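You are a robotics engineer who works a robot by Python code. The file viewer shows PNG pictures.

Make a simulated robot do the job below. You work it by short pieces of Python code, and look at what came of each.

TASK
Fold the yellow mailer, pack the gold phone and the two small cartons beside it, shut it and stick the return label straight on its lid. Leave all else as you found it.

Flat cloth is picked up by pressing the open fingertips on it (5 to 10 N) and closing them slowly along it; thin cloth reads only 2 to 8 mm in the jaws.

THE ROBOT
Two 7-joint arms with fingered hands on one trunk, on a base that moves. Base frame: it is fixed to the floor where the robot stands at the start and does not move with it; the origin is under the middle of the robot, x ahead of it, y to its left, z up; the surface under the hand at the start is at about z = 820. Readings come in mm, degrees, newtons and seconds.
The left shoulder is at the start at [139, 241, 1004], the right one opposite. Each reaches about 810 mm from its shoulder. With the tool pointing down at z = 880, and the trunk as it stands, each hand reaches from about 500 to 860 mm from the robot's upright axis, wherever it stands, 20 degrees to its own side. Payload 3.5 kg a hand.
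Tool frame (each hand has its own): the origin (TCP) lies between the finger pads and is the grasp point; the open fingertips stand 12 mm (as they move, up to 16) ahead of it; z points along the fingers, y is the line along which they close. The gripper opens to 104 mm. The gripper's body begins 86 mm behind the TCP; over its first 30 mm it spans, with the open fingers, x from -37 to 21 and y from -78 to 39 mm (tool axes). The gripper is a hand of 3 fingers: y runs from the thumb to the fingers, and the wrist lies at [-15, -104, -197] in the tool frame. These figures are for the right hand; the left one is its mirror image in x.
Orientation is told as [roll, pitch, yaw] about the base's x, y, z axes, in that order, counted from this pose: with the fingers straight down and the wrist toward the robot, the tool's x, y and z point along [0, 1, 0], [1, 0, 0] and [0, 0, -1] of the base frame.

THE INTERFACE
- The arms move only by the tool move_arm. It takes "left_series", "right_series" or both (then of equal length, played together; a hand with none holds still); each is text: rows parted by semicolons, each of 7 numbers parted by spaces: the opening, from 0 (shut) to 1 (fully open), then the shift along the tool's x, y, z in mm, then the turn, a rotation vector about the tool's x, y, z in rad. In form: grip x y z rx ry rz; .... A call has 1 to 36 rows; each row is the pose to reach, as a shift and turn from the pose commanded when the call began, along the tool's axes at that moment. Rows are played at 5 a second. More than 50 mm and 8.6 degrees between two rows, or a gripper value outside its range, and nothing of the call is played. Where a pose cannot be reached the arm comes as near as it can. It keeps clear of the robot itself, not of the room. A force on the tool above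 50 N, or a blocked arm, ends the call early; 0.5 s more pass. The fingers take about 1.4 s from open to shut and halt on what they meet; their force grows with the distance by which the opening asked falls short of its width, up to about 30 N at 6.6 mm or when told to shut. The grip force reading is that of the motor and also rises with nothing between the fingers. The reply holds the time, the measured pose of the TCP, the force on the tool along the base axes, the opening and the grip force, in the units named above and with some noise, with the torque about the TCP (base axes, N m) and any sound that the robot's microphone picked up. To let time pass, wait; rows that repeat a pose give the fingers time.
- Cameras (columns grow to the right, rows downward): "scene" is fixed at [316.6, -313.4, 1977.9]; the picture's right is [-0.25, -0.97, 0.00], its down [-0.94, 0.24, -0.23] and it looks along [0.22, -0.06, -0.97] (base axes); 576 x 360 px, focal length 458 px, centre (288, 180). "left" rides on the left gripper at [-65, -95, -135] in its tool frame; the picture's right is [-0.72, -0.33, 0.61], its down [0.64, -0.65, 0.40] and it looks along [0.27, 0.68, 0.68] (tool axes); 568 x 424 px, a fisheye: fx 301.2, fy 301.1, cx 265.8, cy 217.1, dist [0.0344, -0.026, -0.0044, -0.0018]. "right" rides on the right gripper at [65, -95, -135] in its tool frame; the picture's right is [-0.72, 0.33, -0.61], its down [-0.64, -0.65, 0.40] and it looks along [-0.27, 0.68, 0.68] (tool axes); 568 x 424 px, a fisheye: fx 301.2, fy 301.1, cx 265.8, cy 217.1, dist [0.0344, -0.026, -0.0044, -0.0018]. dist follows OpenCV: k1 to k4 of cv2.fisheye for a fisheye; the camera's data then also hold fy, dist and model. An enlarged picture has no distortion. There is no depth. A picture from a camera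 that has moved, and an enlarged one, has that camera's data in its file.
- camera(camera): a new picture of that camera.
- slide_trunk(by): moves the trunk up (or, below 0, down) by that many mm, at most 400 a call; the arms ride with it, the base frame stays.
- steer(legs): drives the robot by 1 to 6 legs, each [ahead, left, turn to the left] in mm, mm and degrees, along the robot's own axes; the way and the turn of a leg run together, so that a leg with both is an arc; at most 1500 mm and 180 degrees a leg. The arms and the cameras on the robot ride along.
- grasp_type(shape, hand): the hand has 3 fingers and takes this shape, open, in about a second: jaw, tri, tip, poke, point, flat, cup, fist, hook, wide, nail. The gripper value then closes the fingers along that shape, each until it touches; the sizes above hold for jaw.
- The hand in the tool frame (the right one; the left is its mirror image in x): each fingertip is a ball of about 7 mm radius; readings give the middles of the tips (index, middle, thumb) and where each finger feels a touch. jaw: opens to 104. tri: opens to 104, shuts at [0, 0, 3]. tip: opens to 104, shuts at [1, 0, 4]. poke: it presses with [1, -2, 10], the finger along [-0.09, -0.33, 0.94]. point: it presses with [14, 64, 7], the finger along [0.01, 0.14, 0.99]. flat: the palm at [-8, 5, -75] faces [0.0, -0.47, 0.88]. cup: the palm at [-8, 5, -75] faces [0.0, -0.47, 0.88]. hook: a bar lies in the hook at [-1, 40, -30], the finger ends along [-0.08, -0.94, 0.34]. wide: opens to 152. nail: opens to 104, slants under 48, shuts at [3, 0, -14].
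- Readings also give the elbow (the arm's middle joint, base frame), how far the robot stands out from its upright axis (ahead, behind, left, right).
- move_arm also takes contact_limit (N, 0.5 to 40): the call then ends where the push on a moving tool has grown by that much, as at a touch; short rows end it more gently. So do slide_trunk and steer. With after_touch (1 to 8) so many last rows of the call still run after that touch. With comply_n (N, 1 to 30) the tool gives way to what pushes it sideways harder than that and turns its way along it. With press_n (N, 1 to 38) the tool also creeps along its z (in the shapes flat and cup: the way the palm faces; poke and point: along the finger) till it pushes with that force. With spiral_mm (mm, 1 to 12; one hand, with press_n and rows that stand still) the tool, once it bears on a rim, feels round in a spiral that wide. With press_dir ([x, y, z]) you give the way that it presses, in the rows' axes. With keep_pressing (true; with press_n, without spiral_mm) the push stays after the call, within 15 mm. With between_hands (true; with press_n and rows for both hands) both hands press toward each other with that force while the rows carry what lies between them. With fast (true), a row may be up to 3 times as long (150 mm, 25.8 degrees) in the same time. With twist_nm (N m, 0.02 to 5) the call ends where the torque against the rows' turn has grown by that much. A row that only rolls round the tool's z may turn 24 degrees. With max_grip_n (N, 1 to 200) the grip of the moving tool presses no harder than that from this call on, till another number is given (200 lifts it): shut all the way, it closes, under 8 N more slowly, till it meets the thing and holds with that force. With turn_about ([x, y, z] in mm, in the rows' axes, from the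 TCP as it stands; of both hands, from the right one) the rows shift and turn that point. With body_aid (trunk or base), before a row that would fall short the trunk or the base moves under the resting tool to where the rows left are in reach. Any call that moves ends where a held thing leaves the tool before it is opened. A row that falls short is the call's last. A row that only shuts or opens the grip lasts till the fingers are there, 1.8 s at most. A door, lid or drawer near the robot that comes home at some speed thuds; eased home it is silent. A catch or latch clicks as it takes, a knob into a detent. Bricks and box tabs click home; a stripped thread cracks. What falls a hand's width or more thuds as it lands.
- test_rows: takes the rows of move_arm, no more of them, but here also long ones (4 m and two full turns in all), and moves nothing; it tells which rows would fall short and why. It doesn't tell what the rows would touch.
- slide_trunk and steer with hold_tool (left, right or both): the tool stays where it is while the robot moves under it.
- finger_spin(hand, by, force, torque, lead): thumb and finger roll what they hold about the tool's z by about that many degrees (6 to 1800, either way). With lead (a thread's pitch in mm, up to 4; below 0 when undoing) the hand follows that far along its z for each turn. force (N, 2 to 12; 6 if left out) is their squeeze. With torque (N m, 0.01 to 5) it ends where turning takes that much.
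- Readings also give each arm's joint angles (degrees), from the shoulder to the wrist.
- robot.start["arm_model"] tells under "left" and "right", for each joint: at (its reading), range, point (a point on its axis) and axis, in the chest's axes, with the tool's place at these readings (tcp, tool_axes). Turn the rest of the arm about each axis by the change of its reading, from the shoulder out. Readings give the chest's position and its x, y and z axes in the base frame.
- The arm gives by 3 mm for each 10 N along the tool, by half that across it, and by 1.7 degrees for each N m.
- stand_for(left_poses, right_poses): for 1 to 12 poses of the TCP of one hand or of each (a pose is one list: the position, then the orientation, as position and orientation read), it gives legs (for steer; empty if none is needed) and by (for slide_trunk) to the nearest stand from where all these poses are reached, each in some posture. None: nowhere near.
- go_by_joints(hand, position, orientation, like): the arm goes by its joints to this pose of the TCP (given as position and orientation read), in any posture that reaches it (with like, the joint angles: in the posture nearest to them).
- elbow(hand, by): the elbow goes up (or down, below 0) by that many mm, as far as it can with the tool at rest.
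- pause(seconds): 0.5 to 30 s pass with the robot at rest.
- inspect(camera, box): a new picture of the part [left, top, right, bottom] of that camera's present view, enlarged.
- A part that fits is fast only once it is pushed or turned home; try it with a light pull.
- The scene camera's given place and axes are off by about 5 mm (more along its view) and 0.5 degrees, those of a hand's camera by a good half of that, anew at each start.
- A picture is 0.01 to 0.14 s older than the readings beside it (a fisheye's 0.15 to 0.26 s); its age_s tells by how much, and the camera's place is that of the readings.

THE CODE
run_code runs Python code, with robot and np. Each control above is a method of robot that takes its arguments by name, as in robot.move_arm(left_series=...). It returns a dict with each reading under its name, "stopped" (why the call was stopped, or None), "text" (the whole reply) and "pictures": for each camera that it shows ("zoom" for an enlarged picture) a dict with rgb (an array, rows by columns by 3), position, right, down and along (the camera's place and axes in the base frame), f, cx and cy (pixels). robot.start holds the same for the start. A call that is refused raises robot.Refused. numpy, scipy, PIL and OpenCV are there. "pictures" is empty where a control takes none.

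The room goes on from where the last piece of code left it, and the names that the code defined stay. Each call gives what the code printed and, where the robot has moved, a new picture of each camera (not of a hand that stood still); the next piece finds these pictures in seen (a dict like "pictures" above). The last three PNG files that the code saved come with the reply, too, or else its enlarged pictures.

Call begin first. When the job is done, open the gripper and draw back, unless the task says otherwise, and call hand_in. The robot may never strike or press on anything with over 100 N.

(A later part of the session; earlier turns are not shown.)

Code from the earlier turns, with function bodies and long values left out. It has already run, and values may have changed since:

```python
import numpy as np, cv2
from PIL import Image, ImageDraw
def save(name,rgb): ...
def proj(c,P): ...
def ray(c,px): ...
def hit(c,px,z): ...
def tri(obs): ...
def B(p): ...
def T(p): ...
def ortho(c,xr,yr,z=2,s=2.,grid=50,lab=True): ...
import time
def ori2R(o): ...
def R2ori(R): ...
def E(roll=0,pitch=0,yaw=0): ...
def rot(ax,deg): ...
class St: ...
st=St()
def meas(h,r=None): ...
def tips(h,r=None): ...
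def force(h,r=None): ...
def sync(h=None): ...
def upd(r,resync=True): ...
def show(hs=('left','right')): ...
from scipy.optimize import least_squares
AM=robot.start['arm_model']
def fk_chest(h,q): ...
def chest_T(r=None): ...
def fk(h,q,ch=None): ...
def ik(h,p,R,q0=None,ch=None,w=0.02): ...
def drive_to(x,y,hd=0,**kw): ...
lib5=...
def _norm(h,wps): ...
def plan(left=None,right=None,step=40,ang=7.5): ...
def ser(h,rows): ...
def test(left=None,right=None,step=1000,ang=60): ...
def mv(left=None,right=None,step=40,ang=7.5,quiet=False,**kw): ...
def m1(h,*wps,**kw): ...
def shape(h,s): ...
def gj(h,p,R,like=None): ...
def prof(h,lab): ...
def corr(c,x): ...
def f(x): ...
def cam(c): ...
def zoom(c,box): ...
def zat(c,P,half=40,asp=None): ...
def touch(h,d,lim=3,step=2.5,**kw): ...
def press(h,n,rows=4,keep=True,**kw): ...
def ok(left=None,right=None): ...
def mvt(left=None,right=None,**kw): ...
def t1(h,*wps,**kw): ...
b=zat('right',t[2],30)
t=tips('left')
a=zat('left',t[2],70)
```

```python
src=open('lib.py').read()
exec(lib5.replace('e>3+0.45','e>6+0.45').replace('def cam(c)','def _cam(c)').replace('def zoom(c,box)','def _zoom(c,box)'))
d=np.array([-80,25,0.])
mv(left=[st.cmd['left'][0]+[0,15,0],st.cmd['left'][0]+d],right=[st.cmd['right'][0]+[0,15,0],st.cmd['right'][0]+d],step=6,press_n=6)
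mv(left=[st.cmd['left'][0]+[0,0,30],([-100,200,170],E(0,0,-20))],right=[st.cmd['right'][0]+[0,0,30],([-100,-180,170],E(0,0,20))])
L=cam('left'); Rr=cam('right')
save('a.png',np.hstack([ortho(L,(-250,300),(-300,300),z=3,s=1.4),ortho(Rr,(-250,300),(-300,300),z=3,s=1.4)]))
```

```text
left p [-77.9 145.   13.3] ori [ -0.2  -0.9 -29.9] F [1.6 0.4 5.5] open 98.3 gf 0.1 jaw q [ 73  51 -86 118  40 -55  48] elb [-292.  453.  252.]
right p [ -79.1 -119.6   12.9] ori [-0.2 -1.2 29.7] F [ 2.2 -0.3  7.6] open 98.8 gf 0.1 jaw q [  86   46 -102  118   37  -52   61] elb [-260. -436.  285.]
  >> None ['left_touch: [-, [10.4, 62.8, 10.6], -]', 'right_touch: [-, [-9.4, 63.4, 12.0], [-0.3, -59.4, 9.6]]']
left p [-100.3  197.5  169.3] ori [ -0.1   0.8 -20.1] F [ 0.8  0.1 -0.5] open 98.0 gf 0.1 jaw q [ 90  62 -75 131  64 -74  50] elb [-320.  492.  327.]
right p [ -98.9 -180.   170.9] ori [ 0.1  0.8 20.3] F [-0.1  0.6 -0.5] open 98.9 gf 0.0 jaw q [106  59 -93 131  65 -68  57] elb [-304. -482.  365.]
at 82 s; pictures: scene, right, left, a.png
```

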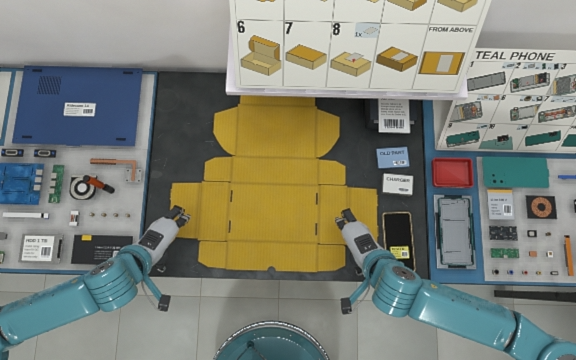

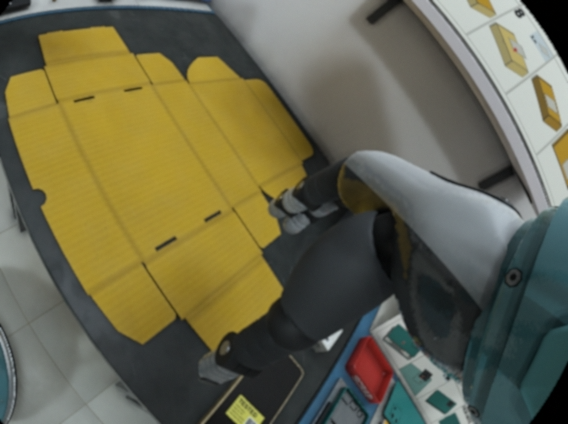

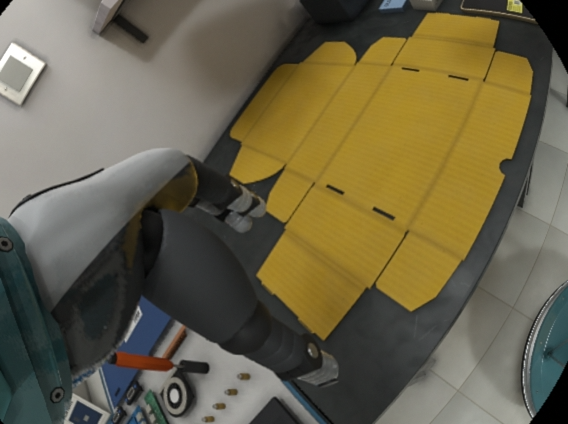

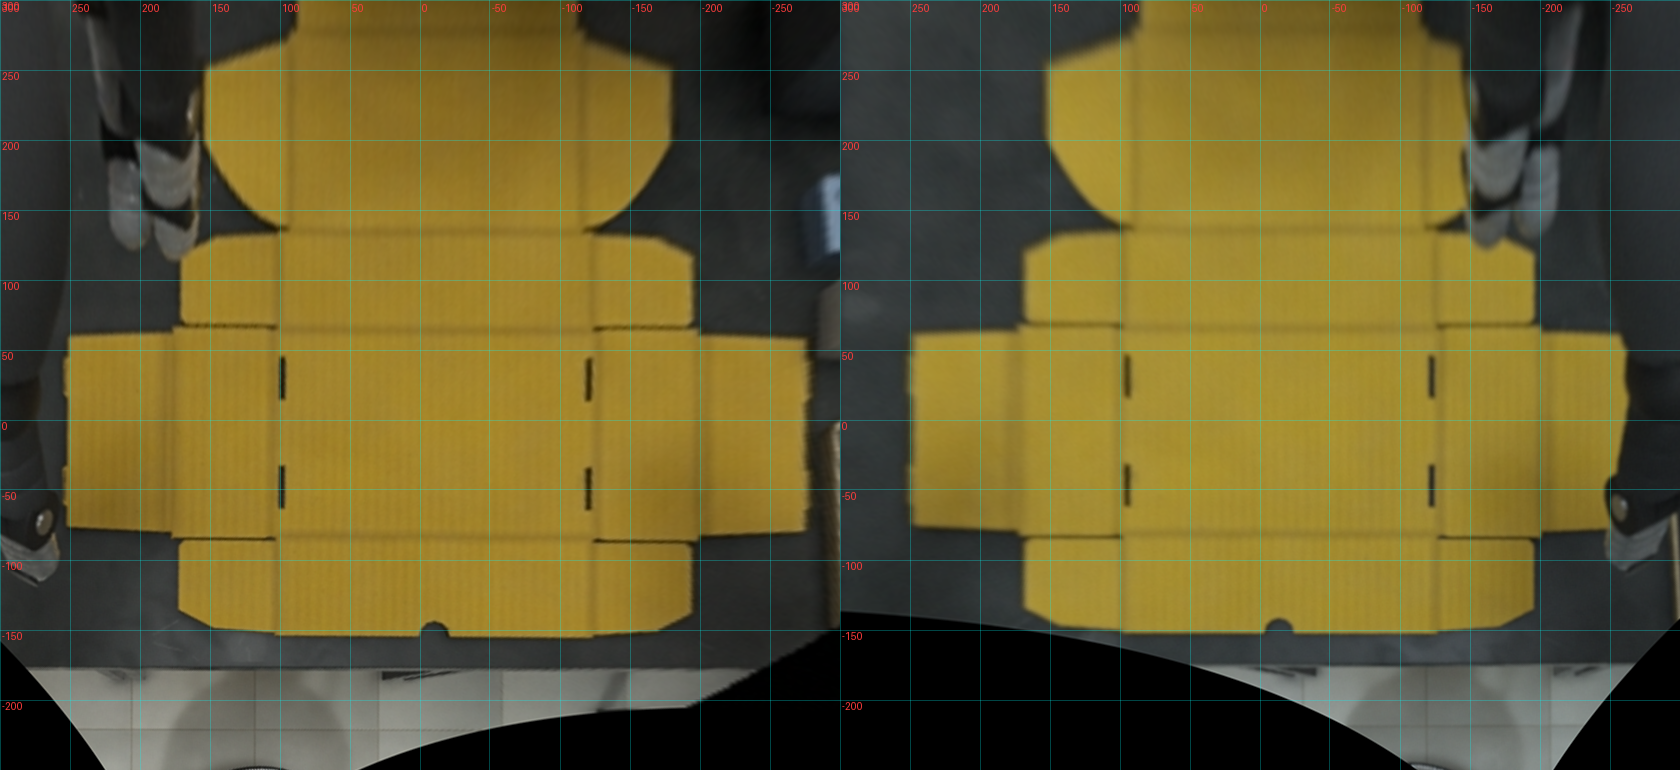

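```python
shape('left','tip'); shape('right','tip')
mvt(left=[([-10,120,50],E(0,0,-30),1.),[-10,120,20]],right=[([-10,-144,50],E(0,0,30),1.),[-10,-144,20]])
print(st.last['left_fingertips'],st.last['right_fingertips'])
mv(left=[None]*6,right=[None]*6,press_n=6,keep_pressing=True)
st.cmd['left']=(st.cmd['left'][0],E(0,0,-30)); 
sync()
d=np.array([-20,15,0.])
mv(left=[st.cmd['left'][0]+d],right=[st.cmd['right'][0]+d],step=5,press_n=6,keep_pressing=True)
save('a.png',ortho(zoom('scene',[150,85,430,290]),(-250,370),(-400,320),z=3,s=1.4))
```

```text
left p [-14.  119.4  18.7] ori [  0.1   0.7 -29.9] F [-0.1 -0.8  0.3] open 90.6 gf 0.0 tip q [ 77  40 -85 100  50 -54  39] elb [-253.  410.  254.]
right p [ -11.6 -144.2   18. ] ori [ 0.4  1.  30.2] F [-0.8  1.2 -1.1] open 97.8 gf 0.1 tip q [  89   43 -101  101   54  -44   44] elb [-246. -426.  298.]
[[-1.4, 58.2, 2.5], [9.3, -4.4, -46.9], [0.0, -60.0, 1.2]] [[0.1, 57.9, 2.1], [-9.5, -3.2, -45.4], [0.1, -58.6, 1.9]]
left p [-11.7 119.6  11.3] ori [  0.    0.4 -30.2] F [-0.3 -0.3  6.1] open 89.3 gf 0.1 tip q [ 76  39 -85  99  49 -53  38] elb [-257.  408.  249.]
right p [ -11.7 -142.8   11.2] ori [ 0.3  0.6 30.2] F [ 0.5 -0.3  5.7] open 91.6 gf 0.1 tip q [  88   43 -101  100   53  -44   44] elb [-248. -428.  292.]
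  >> None ['left_touch: [[-2.2, 62.1, 6.9], -, [-0.6, -60.0, 7.6]]', 'right_touch: [[0.6, 61.1, 6.8], -, [-0.2, -60.6, 8.2]]']
left p [-31.2 132.5  13.3] ori [ -0.2  -0.2 -30.2] F [ 1.8 -1.7  6.6] open 96.7 gf 0.0 tip q [ 75  44 -84 105  47 -53  40] elb [-270.  431.  252.]
right p [ -29.3 -129.3   13.2] ori [ 0.1 -0.2 29.9] F [ 2.3 -1.6  8.3] open 91.3 gf 0.0 tip q [  87   43 -100  105   48  -47   50] elb [-250. -427.  291.]
  >> None ['left_touch: [[-2.6, 54.5, 10.6], -, -]', 'right_touch: [[3.6, 54.1, 10.5], -, -]']
at 92 s; pictures: scene, right, left, a.png
```

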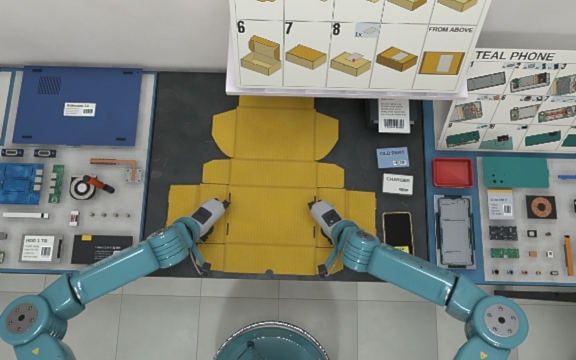

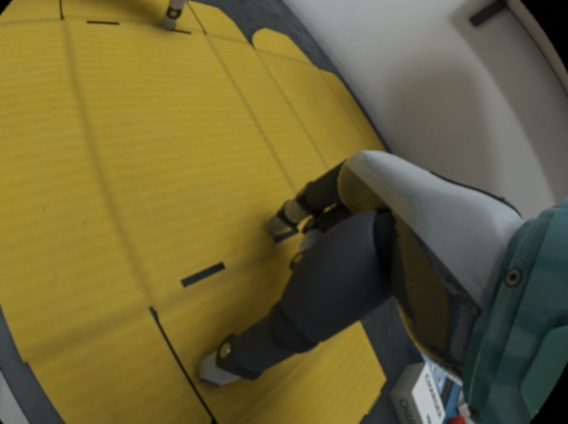

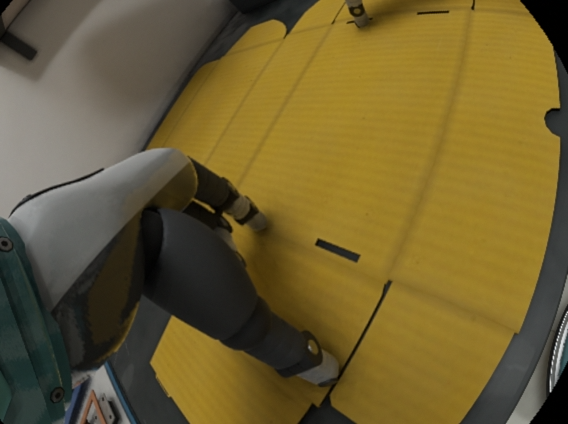

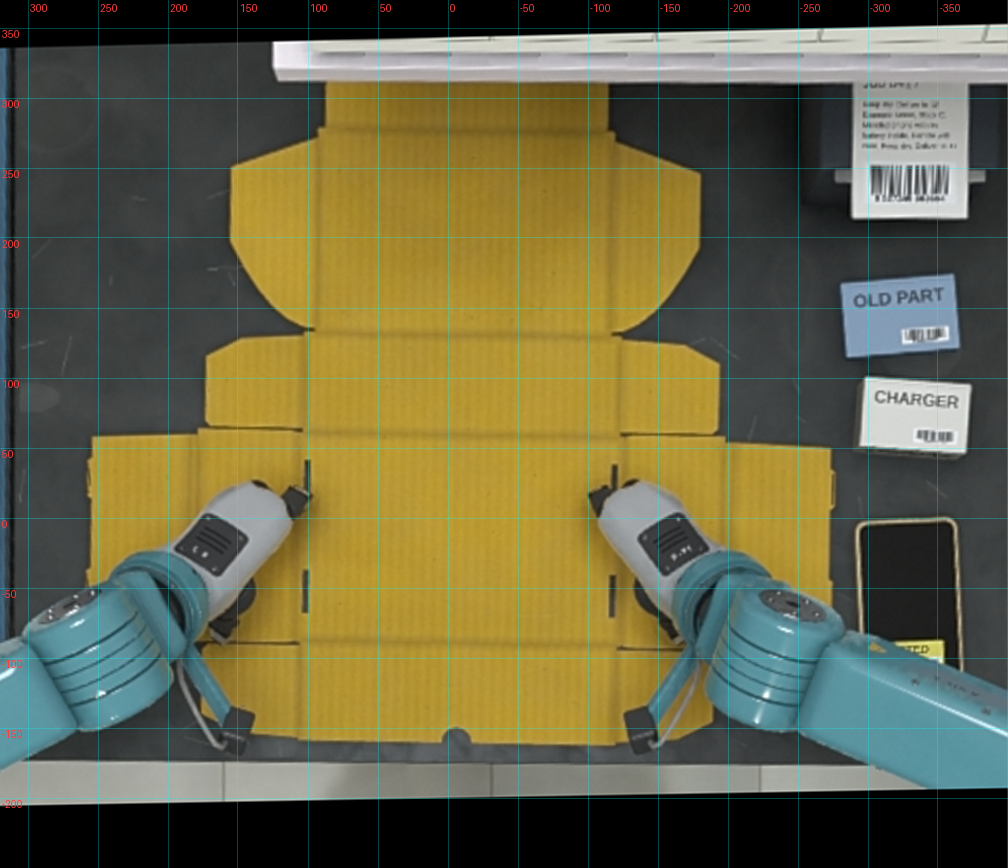

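```python
mv(left=[st.cmd['left'][0]+[0,0,30]],right=[st.cmd['right'][0]+[0,0,30]],quiet=True)
def tcp_for(P,R,off): return np.array(P,float)-R@np.array(off,float)
RL=E(0,12,-25); RR=E(0,12,25); oL=[-1.4,58,2.5]; oR=[0.1,58,2.1]
mvt(left=[(tcp_for([76,194,40],RL,oL),RL),tcp_for([76,194,16],RL,oL)],right=[(tcp_for([73,-212,40],RR,oR),RR),tcp_for([73,-212,16],RR,oR)])
mv(left=[None]*6,right=[None]*6,press_n=2.5)
print(tips('left'),tips('right'))
save('a.png',ortho(zoom('scene',[150,85,430,290]),(-250,370),(-400,320),z=3,s=1.4))
```

```text
left p [ 25.9 222.   28.2] ori [  0.1  13.1 -24.9] F [0.3 0.4 0.3] open 98.9 gf 0.1 tip q [ 82  41 -82  82  70 -62  18] elb [-253.  417.  275.]
right p [  21.1 -235.8   30.1] ori [-0.2 13.4 25.1] F [-0.  -0.2  1. ] open 94.9 gf 0.0 tip q [ 93  44 -99  83  79 -53  19] elb [-245. -428.  316.]
left p [ 23.8 222.6  22. ] ori [  0.2  13.  -24.7] F [ 0.1 -0.7  0.8] open 98.9 gf 0.0 tip q [ 81  41 -82  82  70 -61  18] elb [-249.  416.  276.]
right p [  21.2 -236.1   22.8] ori [-0.1 13.2 25.1] F [0.  0.7 0.1] open 94.9 gf 0.2 tip q [  92   44 -100   83   78  -52   20] elb [-247. -427.  314.]
  >> None ['left_touch: [[-0.9, 58.8, 8.1], -, -]']
[[ 75.21273127 199.33012252   7.13251846]
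 [ 33.35815656 228.30025153  68.7190933 ]
 [-29.20965942 246.48157068  32.75955998]] [[  68.44514624 -214.12419906    6.77564613]
 [  31.77028405 -241.58952854   67.74728019]
 [ -32.00430115 -260.72854586   36.95847867]]
at 98 s; pictures: scene, right, left, a.png
```

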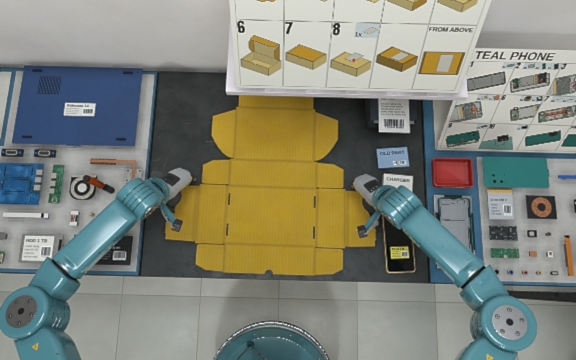

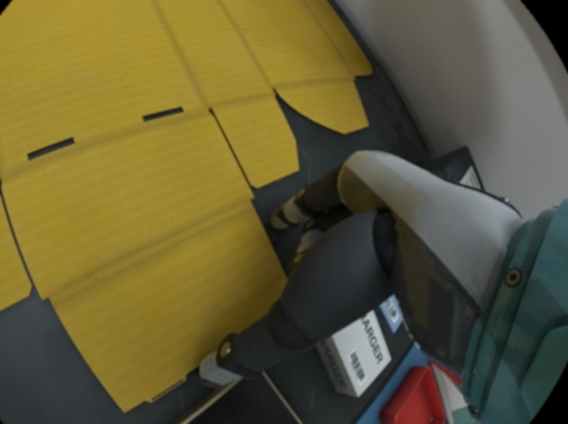

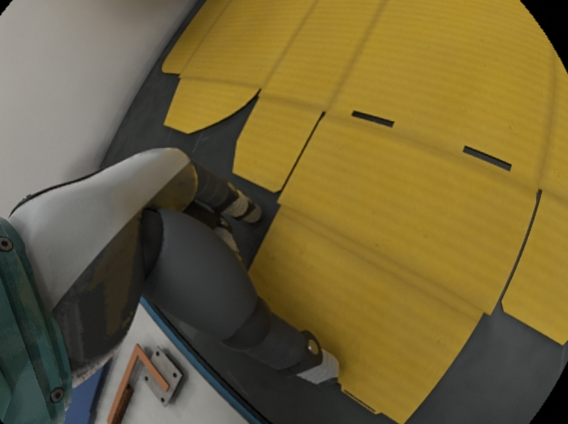

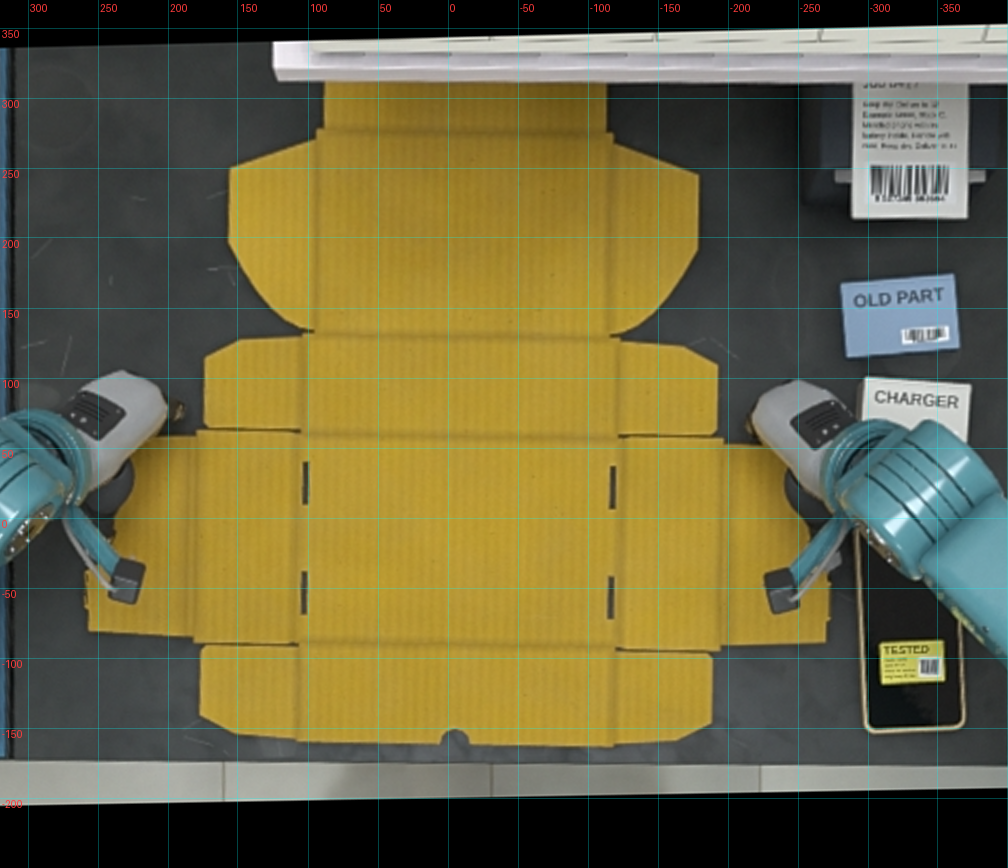

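```python
z0=7.3
mv(left=[(tcp_for([74,210,z0],RL,oL),RL),tcp_for([66,210,z0],RL,oL),tcp_for([-12,212,z0],RL,oL)],right=[(tcp_for([68,-206,z0],RR,oR),RR),tcp_for([66,-187,z0],RR,oR),tcp_for([-10,-187,z0],RR,oR)],step=5)
print(tips('left')[0],tips('right')[0])
mv(left=[st.cmd['left'][0]+[4,0,30],([-100,220,170],E(0,0,-20))],right=[st.cmd['right'][0]+[4,-3,30],([-100,-200,170],E(0,0,20))])
L=cam('left'); Rr=cam('right')
save('a.png',np.hstack([ortho(L,(-280,300),(-300,300),z=3,s=1.4),ortho(Rr,(-280,300),(-300,300),z=3,s=1.4)]))
```

```text
left p [-61.9 236.3  22.4] ori [ -0.   12.2 -25.3] F [ 0.  -0.1  0.9] open 97.4 gf 0.1 tip q [ 76  56 -81 107  63 -62  29] elb [-306.  471.  276.]
right p [ -62.5 -212.5   21.1] ori [ 0.1 12.1 25.1] F [ 0.  -0.1  0.4] open 91.5 gf 0.1 tip q [  90   52 -100  108   64  -55   39] elb [-280. -463.  309.]
  >> None ['left_touch: [[-3.2, 54.8, 6.4], -, -]', 'right_touch: [[2.6, 55.3, 6.7], -, -]']
[ -9.4459041  211.70545379   8.75101713] [ -11.49818499 -189.03156429    7.2233573 ]
left p [-98.1 220.9 169.2] ori [  0.2   0.2 -20.2] F [0.2 0.1 0.2] open 97.4 gf 0.1 tip q [ 90  66 -73 131  66 -72  46] elb [-336.  505.  327.]
right p [-101.  -201.3  170.2] ori [-0.1  0.3 20.6] F [-0.9 -1.2  0.4] open 96.1 gf 0.0 tip q [107  64 -93 132  66 -67  54] elb [-323. -498.  363.]
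at 107 s; pictures: scene, right, left, a.png
```

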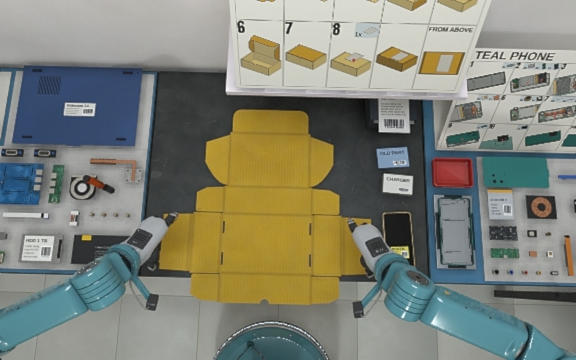

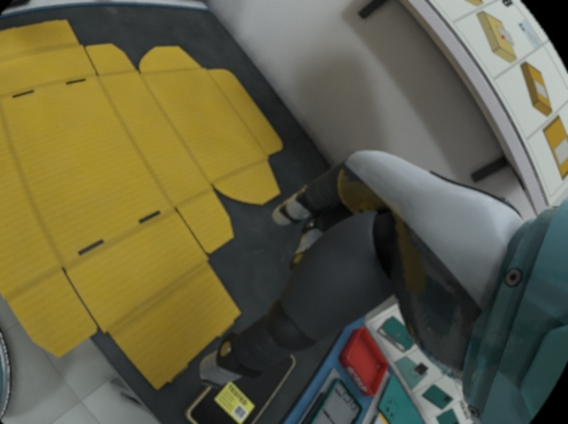

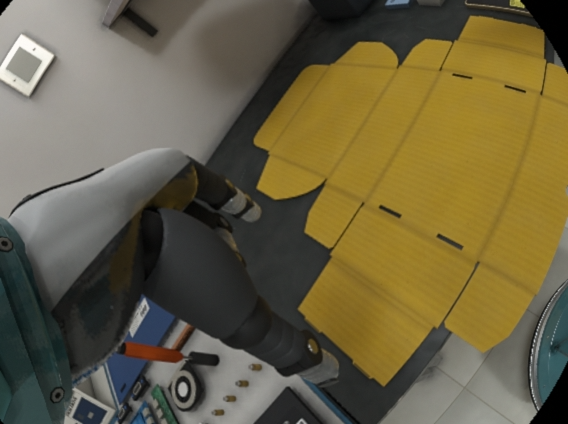

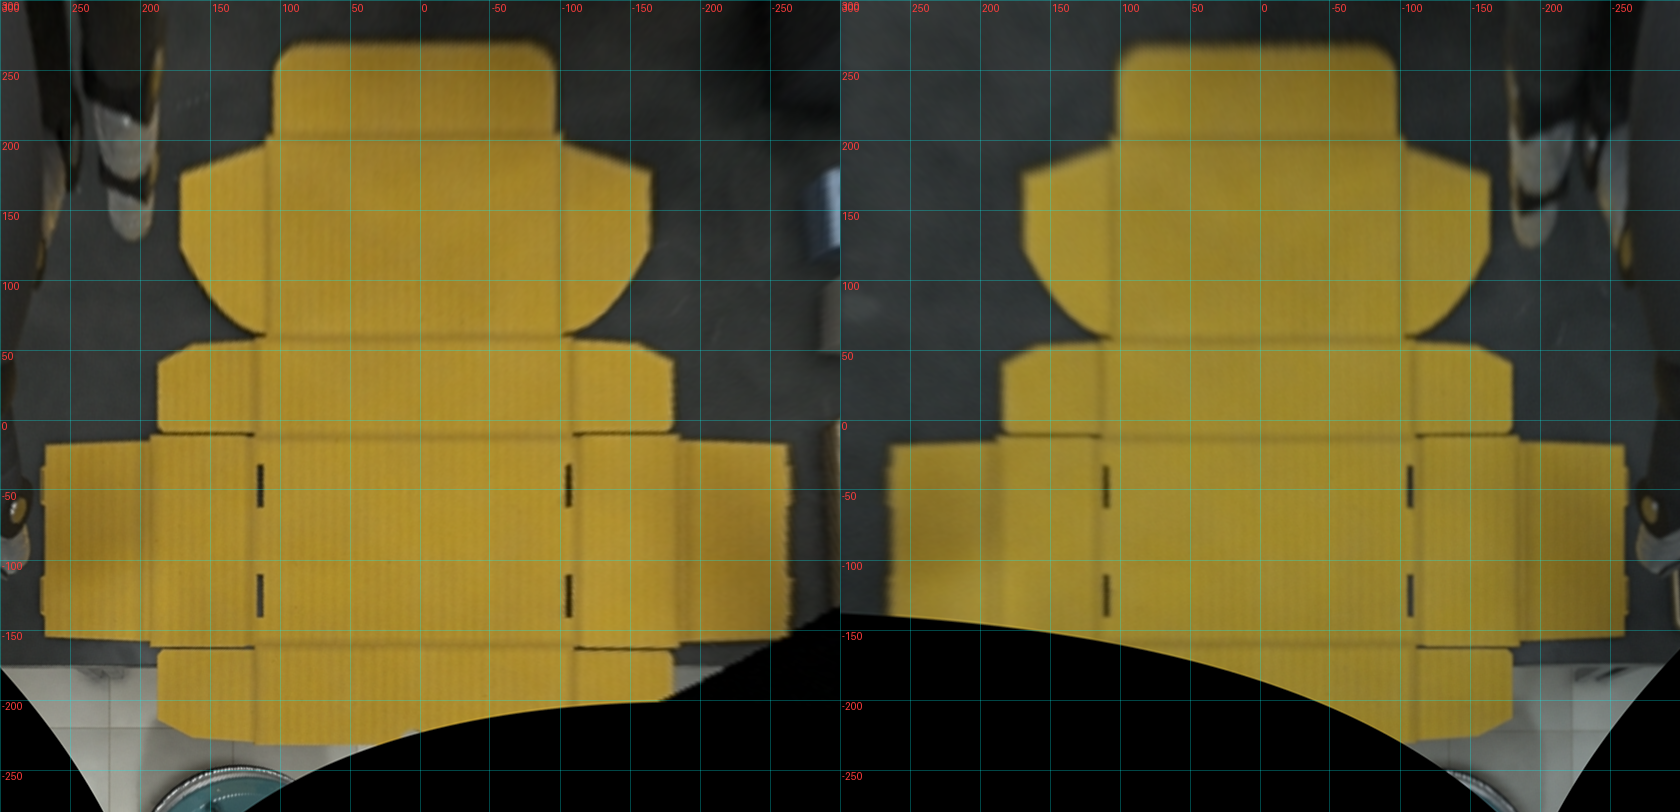

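```python
BC=np.array([-86.5,3.5,0.])
shape('left','poke'); shape('right','point')
print(st.last['left_fingertips'],st.last['right_fingertips'])
oPk={'left':[-2.6,4.3,3.9],'right':[2.6,4.3,3.9]}; oPt={'left':[-14,65,-1.8],'right':[14,65,-1.8]}
RL=E(0,-10,-70)
t1('left',(tcp_for([-72,70,60],RL,oPk['left']),RL),tcp_for([-72,70,18],RL,oPk['left']))
press('left',12,rows=8); print(tips('left'),st.last['left_fingertips'])
def fw(th,rho=52,y=-40,off=9):
    t=np.radians(th); d=np.array([-np.cos(t),0,np.sin(t)]); n=np.array([-np.sin(t),0,-np.cos(t)])
    P=np.array([BC[0]-75,y,1.5])+rho*d+off*n
    R=E(0,np.interp(th,[0,40,130],[-60,-55,0]),40)
    return (tcp_for(P,R,oPt['right']),R)
R=fw(0)[1]
pre=[(tcp_for([-265,-80,60],R,oPt['right']),R),tcp_for([-258,-55,-22],R,oPt['right']),tcp_for([-216,-40,-22],R,oPt['right'])]
print(test(right=pre+[fw(t) for t in range(0,131,10)]))
```

```text
[[-2.0, -0.4, 2.6], [9.3, -3.9, -46.7], [-5.8, -3.0, -41.4]] [[13.6, 66.1, -0.9], [-10.6, -8.4, -52.0], [19.1, 32.6, -26.7]]
left p [-70.3  75.1  21.7] ori [ -0.1  -9.8 -70.1] F [ 0.8  0.4 -0.1] open 0.0 gf 0.1 poke q [ 72  44 -82 102  83 -38 -20] elb [-272.  426.  239.]
left p [-70.6  75.9  13.2] ori [ -0.1 -10.3 -70. ] F [-2.1  0.6 12.6] open 0.0 gf 0.1 poke q [ 71  44 -82 101  84 -37 -22] elb [-272.  429.  236.]
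  >> None ['left_touch: [[-4.8, 1.5, 11.9], -, -]']
[[-72.44753369  75.1498755   10.57381632]
 [-65.93962695  90.56006593  58.43406267]
 [-79.51229483  83.67423937  53.40633166]] [[-2.0, -0.4, 2.6], [9.3, -3.9, -46.7], [-5.8, -3.0, -41.4]]
right hand would fall short: row 1, 2, 3, 4, 5, 6, 7, 8, 9, 10, 11, 12, 13, 14, 15, 16 (row 1: joint 4 at its end (1 is at the shoulder); short by 87.0 mm and 21.0 degrees; another posture of the arm reaches the last pose; with body_aid the robot looks for a place from which the rows are in reach)
right fingertips at the last pose, as now bent (base frame): [[353.0, -323.0, 866.0], [300.0, -373.0, 923.0], [323.0, -333.0, 893.0]]
at 116 s; pictures: scene, left
```

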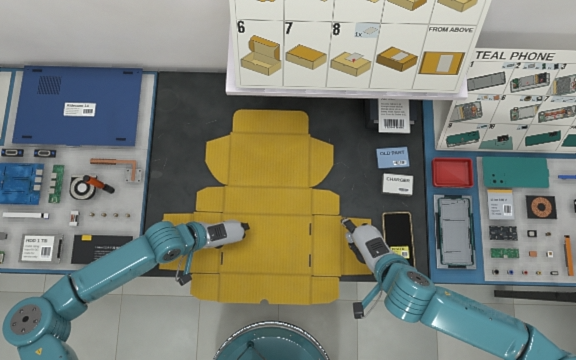

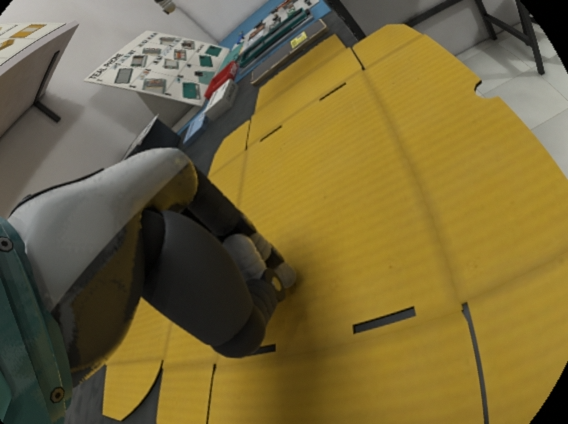

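```python
def chest_at(x,y,hd=0,zc=None):
    zc=zc if zc is not None else chest_T()[0][2]
    Z=[191,270,348,429,600]; dx=np.interp(zc,Z,[120.6,87.6,60,35.7,5]); pit=np.interp(zc,Z,[19.5,13.9,9.2,5.5,1.0])
    Rz=rot('z',hd); return np.array([x,y,zc])+Rz@[dx,0,0],Rz@rot('y',pit)
def chain(h,wps,ch=None,q0=None,verbose=False):
    q=np.array(st.last[h+'_joint angles'] if q0 is None else q0); worst=0; marg=99; rg=np.array(AM[h]['range']); Q=[]
    for p,R,*_ in _norm(h,wps):
        q,e1,e2=ik(h,p,R,q,ch); worst=max(worst,e1+3*e2); m=np.minimum(q-rg[:,0],rg[:,1]-q).min(); marg=min(marg,m); Q.append(q)
        if verbose: print(np.round(q).astype(int),round(e1,1),round(e2,1),fk(h,q,ch)[2][[3,5]].round(0).tolist())
    return round(worst,1),round(marg),Q
path=pre+[fw(t) for t in (0,40,90,130)]
for x in (-600,-650,-700):
    ch=chest_at(x,0); print(x,chain('right',path,ch)[:2],chain('left',[st.cmd['left']],ch)[:2])
chain('right',path,chest_at(-680,0),verbose=True);
```

```text
-600 (np.float64(64.0), 0) (np.float64(0.0), 53)
-650 (np.float64(0.0), 15) (np.float64(0.0), 54)
-700 (np.float64(0.0), 19) (np.float64(0.0), 44)
[  43   57 -100  113 -100  -54  140] 0.0 0.0 [[-500.0, -477.0, 184.0], [-441.0, -266.0, 11.0]]
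[  40   43 -102   91 -105  -61  147] 0.0 0.0 [[-484.0, -425.0, 133.0], [-434.0, -241.0, -71.0]]
[  44   38 -102   86 -102  -58  150] 0.0 0.0 [[-461.0, -406.0, 132.0], [-392.0, -226.0, -71.0]]
[  45   40 -101   89 -101  -56  149] 0.0 0.0 [[-461.0, -414.0, 138.0], [-389.0, -226.0, -57.0]]
[ 44  47 -94 104 -92 -44 138] 0.0 0.0 [[-473.0, -443.0, 158.0], [-386.0, -228.0, 1.0]]
[  79   52 -107  124   -7  -36   84] 0.0 0.0 [[-408.0, -462.0, 266.0], [-332.0, -213.0, 161.0]]
[ 90  42 -98 111  54 -49  42] 0.0 0.0 [[-360.0, -420.0, 299.0], [-246.0, -171.0, 243.0]]
at 116 s; pictures: none, as the robot has not moved
```

```python
m1('left',st.cmd['left'][0]+[0,0,25],quiet=True)
drive_to(-670,0,hold_tool='left')
oPk={'left':[-2,-0.4,2.6],'right':[2,-0.4,2.6]}
t1('left',(tcp_for([-72,70,16],RL,oPk['left']),RL),quiet=True); press('left',12,rows=8)
print(ok(right=pre+[fw(t) for t in range(0,131,10)]))
t1('right',*pre)
print(tips('right'))
```

```text
robot at [-668.   -5.    0.] 0.3 None
left p [-70.6  70.9  13.7] ori [ -0.1 -10.4 -70.1] F [-2.7 -0.  11.5] open 0.0 gf 0.0 poke q [ 73  27 -74  67 101 -46 -48] elb [-340.  355.  232.]
  >> None ['left_touch: [[-5.7, 3.1, 11.1], -, -]']
True
right p [-230.6  -70.8  -79.6] ori [ -0.2 -60.   40. ] F [ 0.2 -0.5 -0.8] open 96.2 gf 0.0 point q [  41   39 -100   87 -104  -57  150] elb [-458. -409.  130.]
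  >> None ['left_touch: [[-5.6, 4.1, 10.6], -, -]']
[[-216.28515976  -40.24899031  -26.40082414]
 [-264.54816411 -112.20929721  -56.98491544]
 [-247.78226699  -62.50888761  -39.19688632]]
at 127 s; pictures: scene, right, left
```

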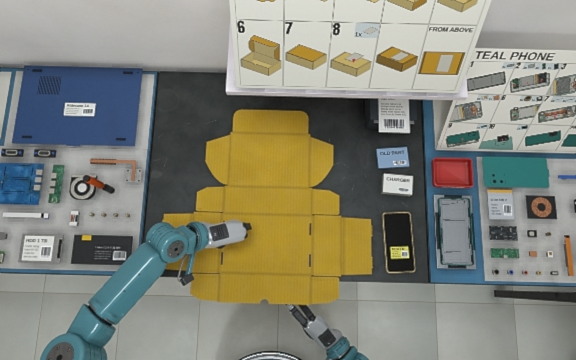

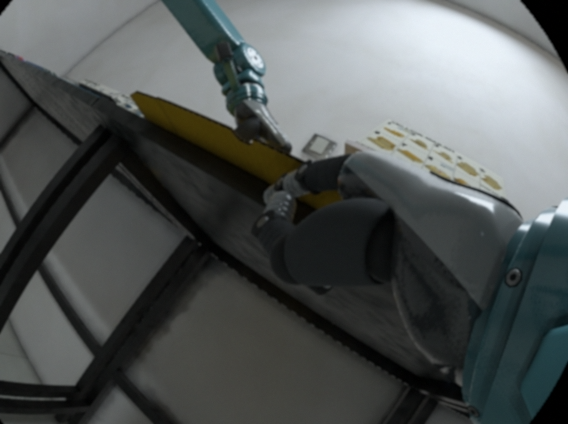

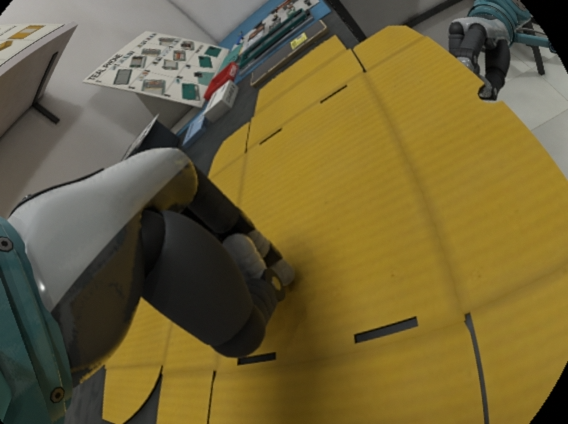

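```python
for th in (0,15,30,45,60,75,90):
    m1('right',fw(th),None,None,step=8,ang=4,quiet=True)
    print(th,tips('right')[0].round(1),force('right').round(1),st.last.get('right_touch'),force('left').round(1))
```

```text
0 [-212.9  -41.7  -13.6] [-1.3  0.1 -2.2] [[12.0, 64.6, -30.0], None, None] [-0.8 -3.  11.6]
15 [-213.7  -40.2    1.1] [-0.1 -0.5 -2.7] [[11.0, 62.9, -28.3], None, None] [-2.7 -0.6 11.2]
30 [-210.4  -40.2   14.9] [-0.7 -1.9 -4.6] [[11.4, 65.8, -19.8], None, None] [-1.2  1.7 13.8]
45 [-203.7  -40.5   28.2] [-1.1 -2.1 -4.8] [[10.3, 67.1, -17.6], None, None] [ 0.1  1.9 13.9]
60 [-195.8  -41.3   37.4] [-2.3 -1.1 -4.3] [[10.4, 67.2, -17.5], None, None] [ 3.2 -0.7 12.8]
75 [-183.9  -41.8   47.1] [-2.3 -1.6 -3.4] [[10.2, 70.4, -3.9], None, None] [ 2.5  0.8 11. ]
90 [-169.1  -41.6   49.3] [-2.6 -1.2 -3.6] [[9.7, 70.5, -3.5], None, None] [ 2.7  1.8 12.7]
at 136 s; pictures: scene, right, left
```

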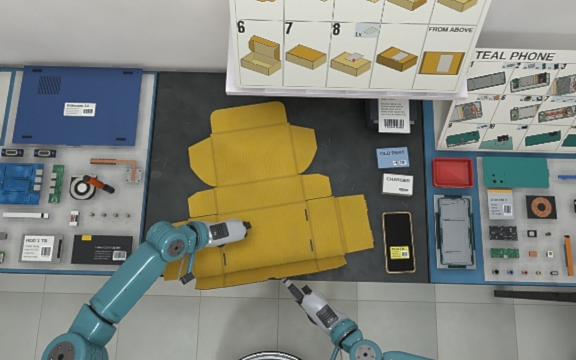

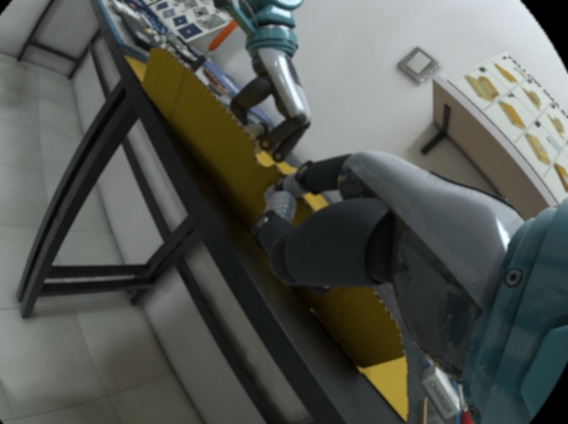

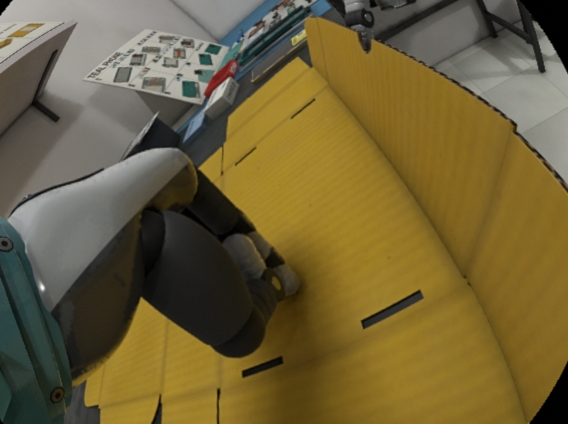

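```python
Lheld=cam('left')
m1('right',st.cmd['right'][0]+[-45,-15,-10],step=8)
m1('left',st.cmd['left'][0]+[0,0,20],([-60,200,150],E(0,0,-40)),quiet=True)
m1('right',st.cmd['right'][0]+[0,-40,100],([-130,-200,170],E(0,0,20)),quiet=True)
model=r'''
DEF=dict(x=0,y=0,yaw=0,z=0,roll=0,pitch=0,F=0,Bk=0,FL=0,FR=0,BL=0,BR=0,SL=0,SR=0,IL=0,IR=0,lid=0,WL=0,WR=0,tk=0)
def _h(p,ax,deg):
    R=rot(ax,deg); M=np.eye(4); M[:3,:3]=R; M[:3,3]=np.array(p,float)-R@np.array(p,float); return M
def frames(s):
    s={**DEF,**s}; M=np.eye(4); M[:3,:3]=rot('z',s['yaw'])@rot('y',s['pitch'])@rot('x',s['roll']); M[:3,3]=[s['x'],s['y'],s['z']+1.5]
    F={'floor':M}
    F['F']=M@_h([-74.5,0,0],[0,1,0],s['F']); F['Bk']=M@_h([74.5,0,0],[0,-1,0],s['Bk'])
    F['lid']=F['Bk']@_h([146,0,0],[0,-1,0],s['lid']); F['tk']=F['lid']@_h([290,0,0],[0,-1,0],s['tk'])
    for k,g in (('L',1),('R',-1)):
        F['F'+k]=F['F']@_h([0,113*g,0],[g,0,0],s['F'+k]); F['B'+k]=F['Bk']@_h([0,113*g,0],[g,0,0],s['B'+k])
        F['S'+k]=M@_h([0,116.5*g,0],[g,0,0],s['S'+k])
        F['T'+k]=F['S'+k]@_h([0,188.5*g,0],[g,0,0],s['I'+k]/2); F['I'+k]=F['T'+k]@_h([0,195*g,0],[g,0,0],s['I'+k]/2)
        F['W'+k]=F['lid']@_h([0,105*g,0],[g,0,0],s['W'+k])
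    return F
POLY={'floor':[(-74.5,-116.5),(74.5,-116.5),(74.5,116.5),(-74.5,116.5)],
 'F':[(-74.5,-113),(-146,-113),(-146,-10),(-139,-7),(-136,0),(-139,7),(-146,10),(-146,113),(-74.5,113)],
 'Bk':[(74.5,-113),(146,-113),(146,113),(74.5,113)],'lid':[(146,-105),(290,-105),(290,105),(146,105)],
 'tk':[(290,-101),(338,-101),(351,-96),(357,-82),(357,82),(351,96),(338,101),(290,101)]}
for k,g in (('L',1),('R',-1)):
    m=lambda pts,a=1:[(a*x,g*y) for x,y in pts]
    ear=[(77.5,113),(77.5,180),(81,183),(128,183),(141,158),(144,113)]
    POLY['B'+k]=m(ear); POLY['F'+k]=m(ear,-1)
    POLY['S'+k]=m([(-76,116.5),(76,116.5),(76,188.5),(-76,188.5)]); POLY['T'+k]=m([(-72,188.5),(72,188.5),(72,195),(-72,195)])
    POLY['I'+k]=m([(-72,195),(72,195),(69,264),(53,264),(53,267.5),(25,267.5),(25,264),(-25,264),(-25,267.5),(-53,267.5),(-53,264),(-69,264)])
    POLY['W'+k]=m([(148,105),(150,117),(160,135),(182,154),(210,167.5),(263,167.5),(285,105)])
SLOTS=[[(a*24,g*108),(a*54,g*108),(a*54,g*112),(a*24,g*112)] for a in(1,-1) for g in(1,-1)]
def P3(s,k,xy,z=0):
    M=frames(s)[k]; xy=np.atleast_2d(np.array(xy,float)); P=np.c_[xy,np.full(len(xy),z)]@M[:3,:3].T+M[:3,3]
    return P[0] if len(P)==1 else P
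def overlay(c,s,sc=1.5,only=None):
    im=Image.fromarray(np.asarray(c['rgb']).astype(np.uint8)); im=im.resize((int(im.width*sc),int(im.height*sc)),Image.BICUBIC); d=ImageDraw.Draw(im,'RGBA')
    L=[(k,p) for k,p in POLY.items() if only is None or k in only]+[('floor',p) for p in SLOTS]
    for k,p in L:
        P=P3(s,k,p+[p[0]],0.5); Q=np.concatenate([np.linspace(P[i],P[i+1],8) for i in range(len(P)-1)])
        u=proj(c,B(Q))*sc
        for i in range(len(u)-1):
            if np.abs(u[i:i+2]).max()<3000: d.line([tuple(u[i]),tuple(u[i+1])],fill=(255,0,0,170))
    return np.array(im)
def ymask(c):
    h=cv2.cvtColor(np.asarray(c['rgb']).astype(np.uint8),cv2.COLOR_RGB2HSV)
    return ((h[...,0]>15)&(h[...,0]<32)&(h[...,1]>120)&(h[...,2]>40))
def sil(c,s,ss=2):
    H,W=c['rgb'].shape[:2]; m=np.zeros((H*ss,W*ss),np.uint8); F=frames(s)
    for k,p in POLY.items():
        p=np.array(p+[p[0]],float); q=np.concatenate([np.linspace(p[i],p[i+1],5,endpoint=False) for i in range(len(p)-1)])
        for z in (-1.2,1.2):
            u=proj(c,B(np.c_[q,np.full(len(q),z)]@F[k][:3,:3].T+F[k][:3,3]))
            cv2.fillPoly(m,[np.clip((u*ss-.5)*16,-60000,60000).astype(np.int32)],255,cv2.LINE_8,4)
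    return cv2.resize(m,(W,H),interpolation=cv2.INTER_AREA)/255.
def fitpts(s,keys,obs,prior=None):
    def f(x):
        t={**s,**dict(zip(keys,x))}
        return np.r_[np.concatenate([proj(c,B(P3(t,k,xy,0.5)))-np.array(u) for c,k,xy,u in obs]),1e-3*(x-x0)]
    x0=np.array([{**DEF,**s}[k] for k in keys],float); r=least_squares(f,x0); print('res',r.fun[:2*len(obs)].round(1))
    return {**s,**{k:round(float(v),1) for k,v in zip(keys,r.x)}}
def fitsil(s,keys,cs,steps=(8,4,2,1,.5),wocc=0.6):
    Ms=[ymask(c).astype(float) for c in cs]
    def cost(t):
        e=0
        for c,M in zip(cs,Ms):
            m=sil(c,t); e+=(M*(1-m)).sum()+wocc*(m*(1-M)).sum()
        return e
    s={**DEF,**s}; best=cost(s)
    for h in steps:
        for it in range(6):
            imp=False
            for k in keys:
                hh=h*(0.35 if k in('yaw','roll','pitch') else 1 if k in('x','y','z') else 2)
                for sg in (1,-1):
                    mvd=False
                    while True:
                        t={**s,k:s[k]+sg*hh}; e=cost(t)
                        if e<best: best=e; s=t; imp=mvd=True
                        else: break
                    if mvd: break
            if not imp: break
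    return {k:round(float(v),1) for k,v in s.items() if v!=0}
def views(s,cs,name='a.png',sc=1.3):
    ims=[overlay(c,s,sc) if s is not None else cv2.resize(c['rgb'],None,fx=sc,fy=sc,interpolation=cv2.INTER_CUBIC) for c in cs]; H=max(i.shape[0] for i in ims)
    save(name,np.hstack([np.pad(i,((0,H-i.shape[0]),(0,0),(0,0))) for i in ims]))
'''
open('model.py','w').write(model); exec(model)
SZ=lambda: zoom('scene',[140,100,400,320])
cs=[cam('left'),cam('right'),SZ()]
t0=time.time(); S=fitsil(dict(x=-88,y=8,yaw=11,F=50),['x','y','yaw','F'],cs); print(S,time.time()-t0)
views(S,cs,sc=1.1)
```

```text
right p [-250.9 -102.5   15.2] ori [  0.  -24.7  40.2] F [0.4 0.  0.6] open 96.0 gf 0.0 point q [  72   58 -107  132  -16  -40   85] elb [-430. -484.  256.]
  >> None ['left_touch: [[-6.8, -6.5, 7.6], -, -]']
{'x': -70.5, 'y': 3.5, 'yaw': 10.6, 'F': 37.0} 3.762716293334961
at 142 s; pictures: scene, right, left, a.png
```

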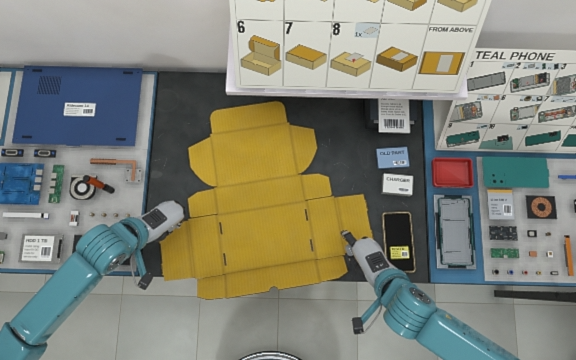

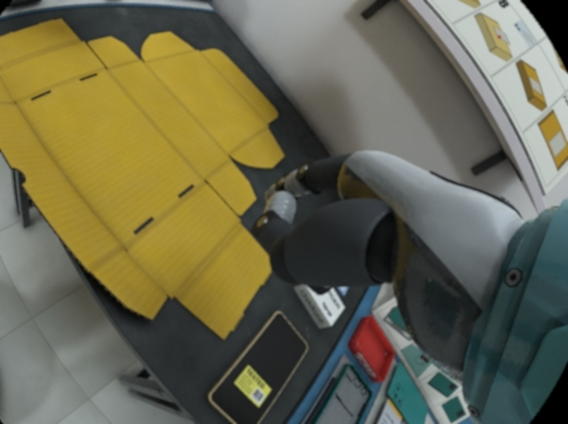

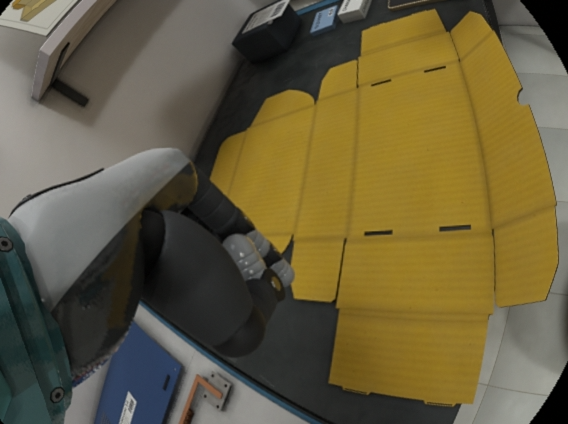

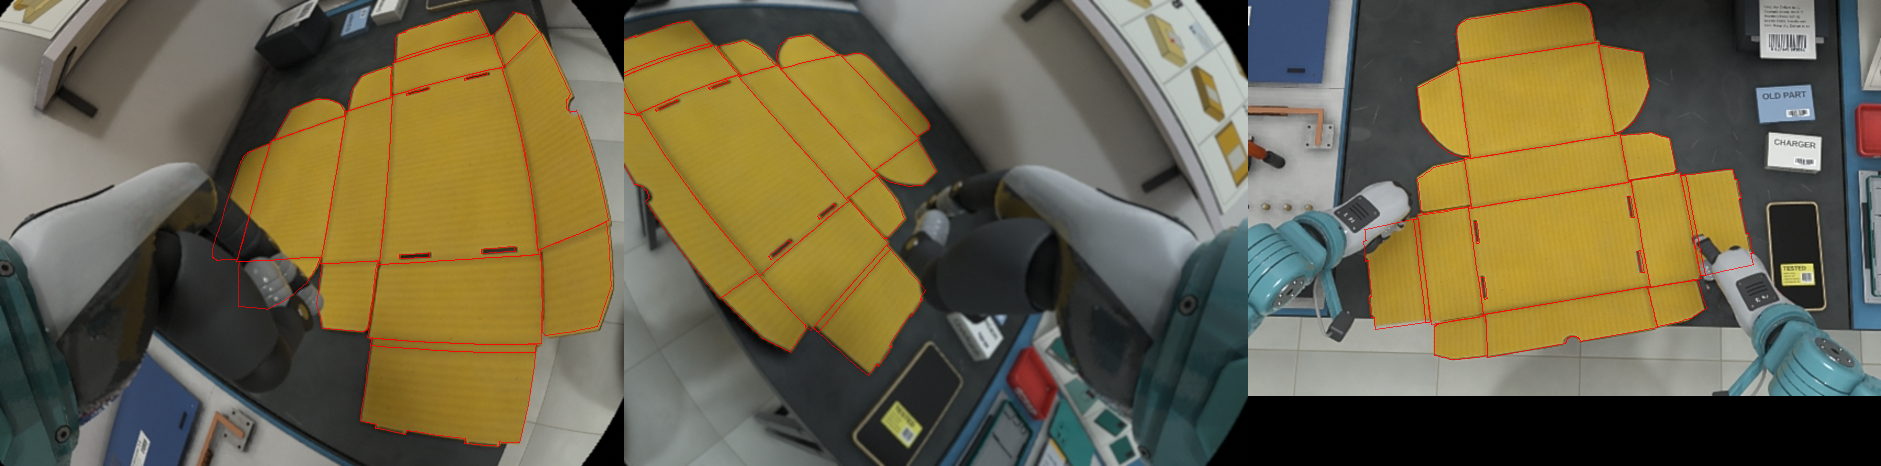

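```python
obs=[(Lheld,'floor',(-54,110),(421,293)),(Lheld,'floor',(-24,110),(362,324)),(Lheld,'floor',(24,110),(282,360)),(Lheld,'floor',(54,110),(243,375)),(Lheld,'floor',(-54,-110),(314,100)),(Lheld,'floor',(-24,-110),(292,118)),(Lheld,'floor',(24,-110),(255,149)),(Lheld,'floor',(54,-110),(236,165)),(Lheld,'F',(-146,113),(514,124)),(Lheld,'floor',(-76,116),(467,279))]
Sh=fitpts({**S,'F':70},['x','y','yaw','z','roll','pitch','F'],obs); print(Sh); views(Sh,[Lheld],sc=1.6)
```

```text
res [-1.5  1.4  0.2  0.3  0.9 -1.1  0.3 -1.5 -0.   0.6 -1.3  1.1  0.5 -1.
 -0.7  0.1 -0.1 -0.7  1.6  0.9]
{'x': -69.7, 'y': 6.2, 'yaw': 10.3, 'F': 61.1, 'z': -0.2, 'roll': -0.2, 'pitch': -0.1}
at 142 s; pictures: a.png
```

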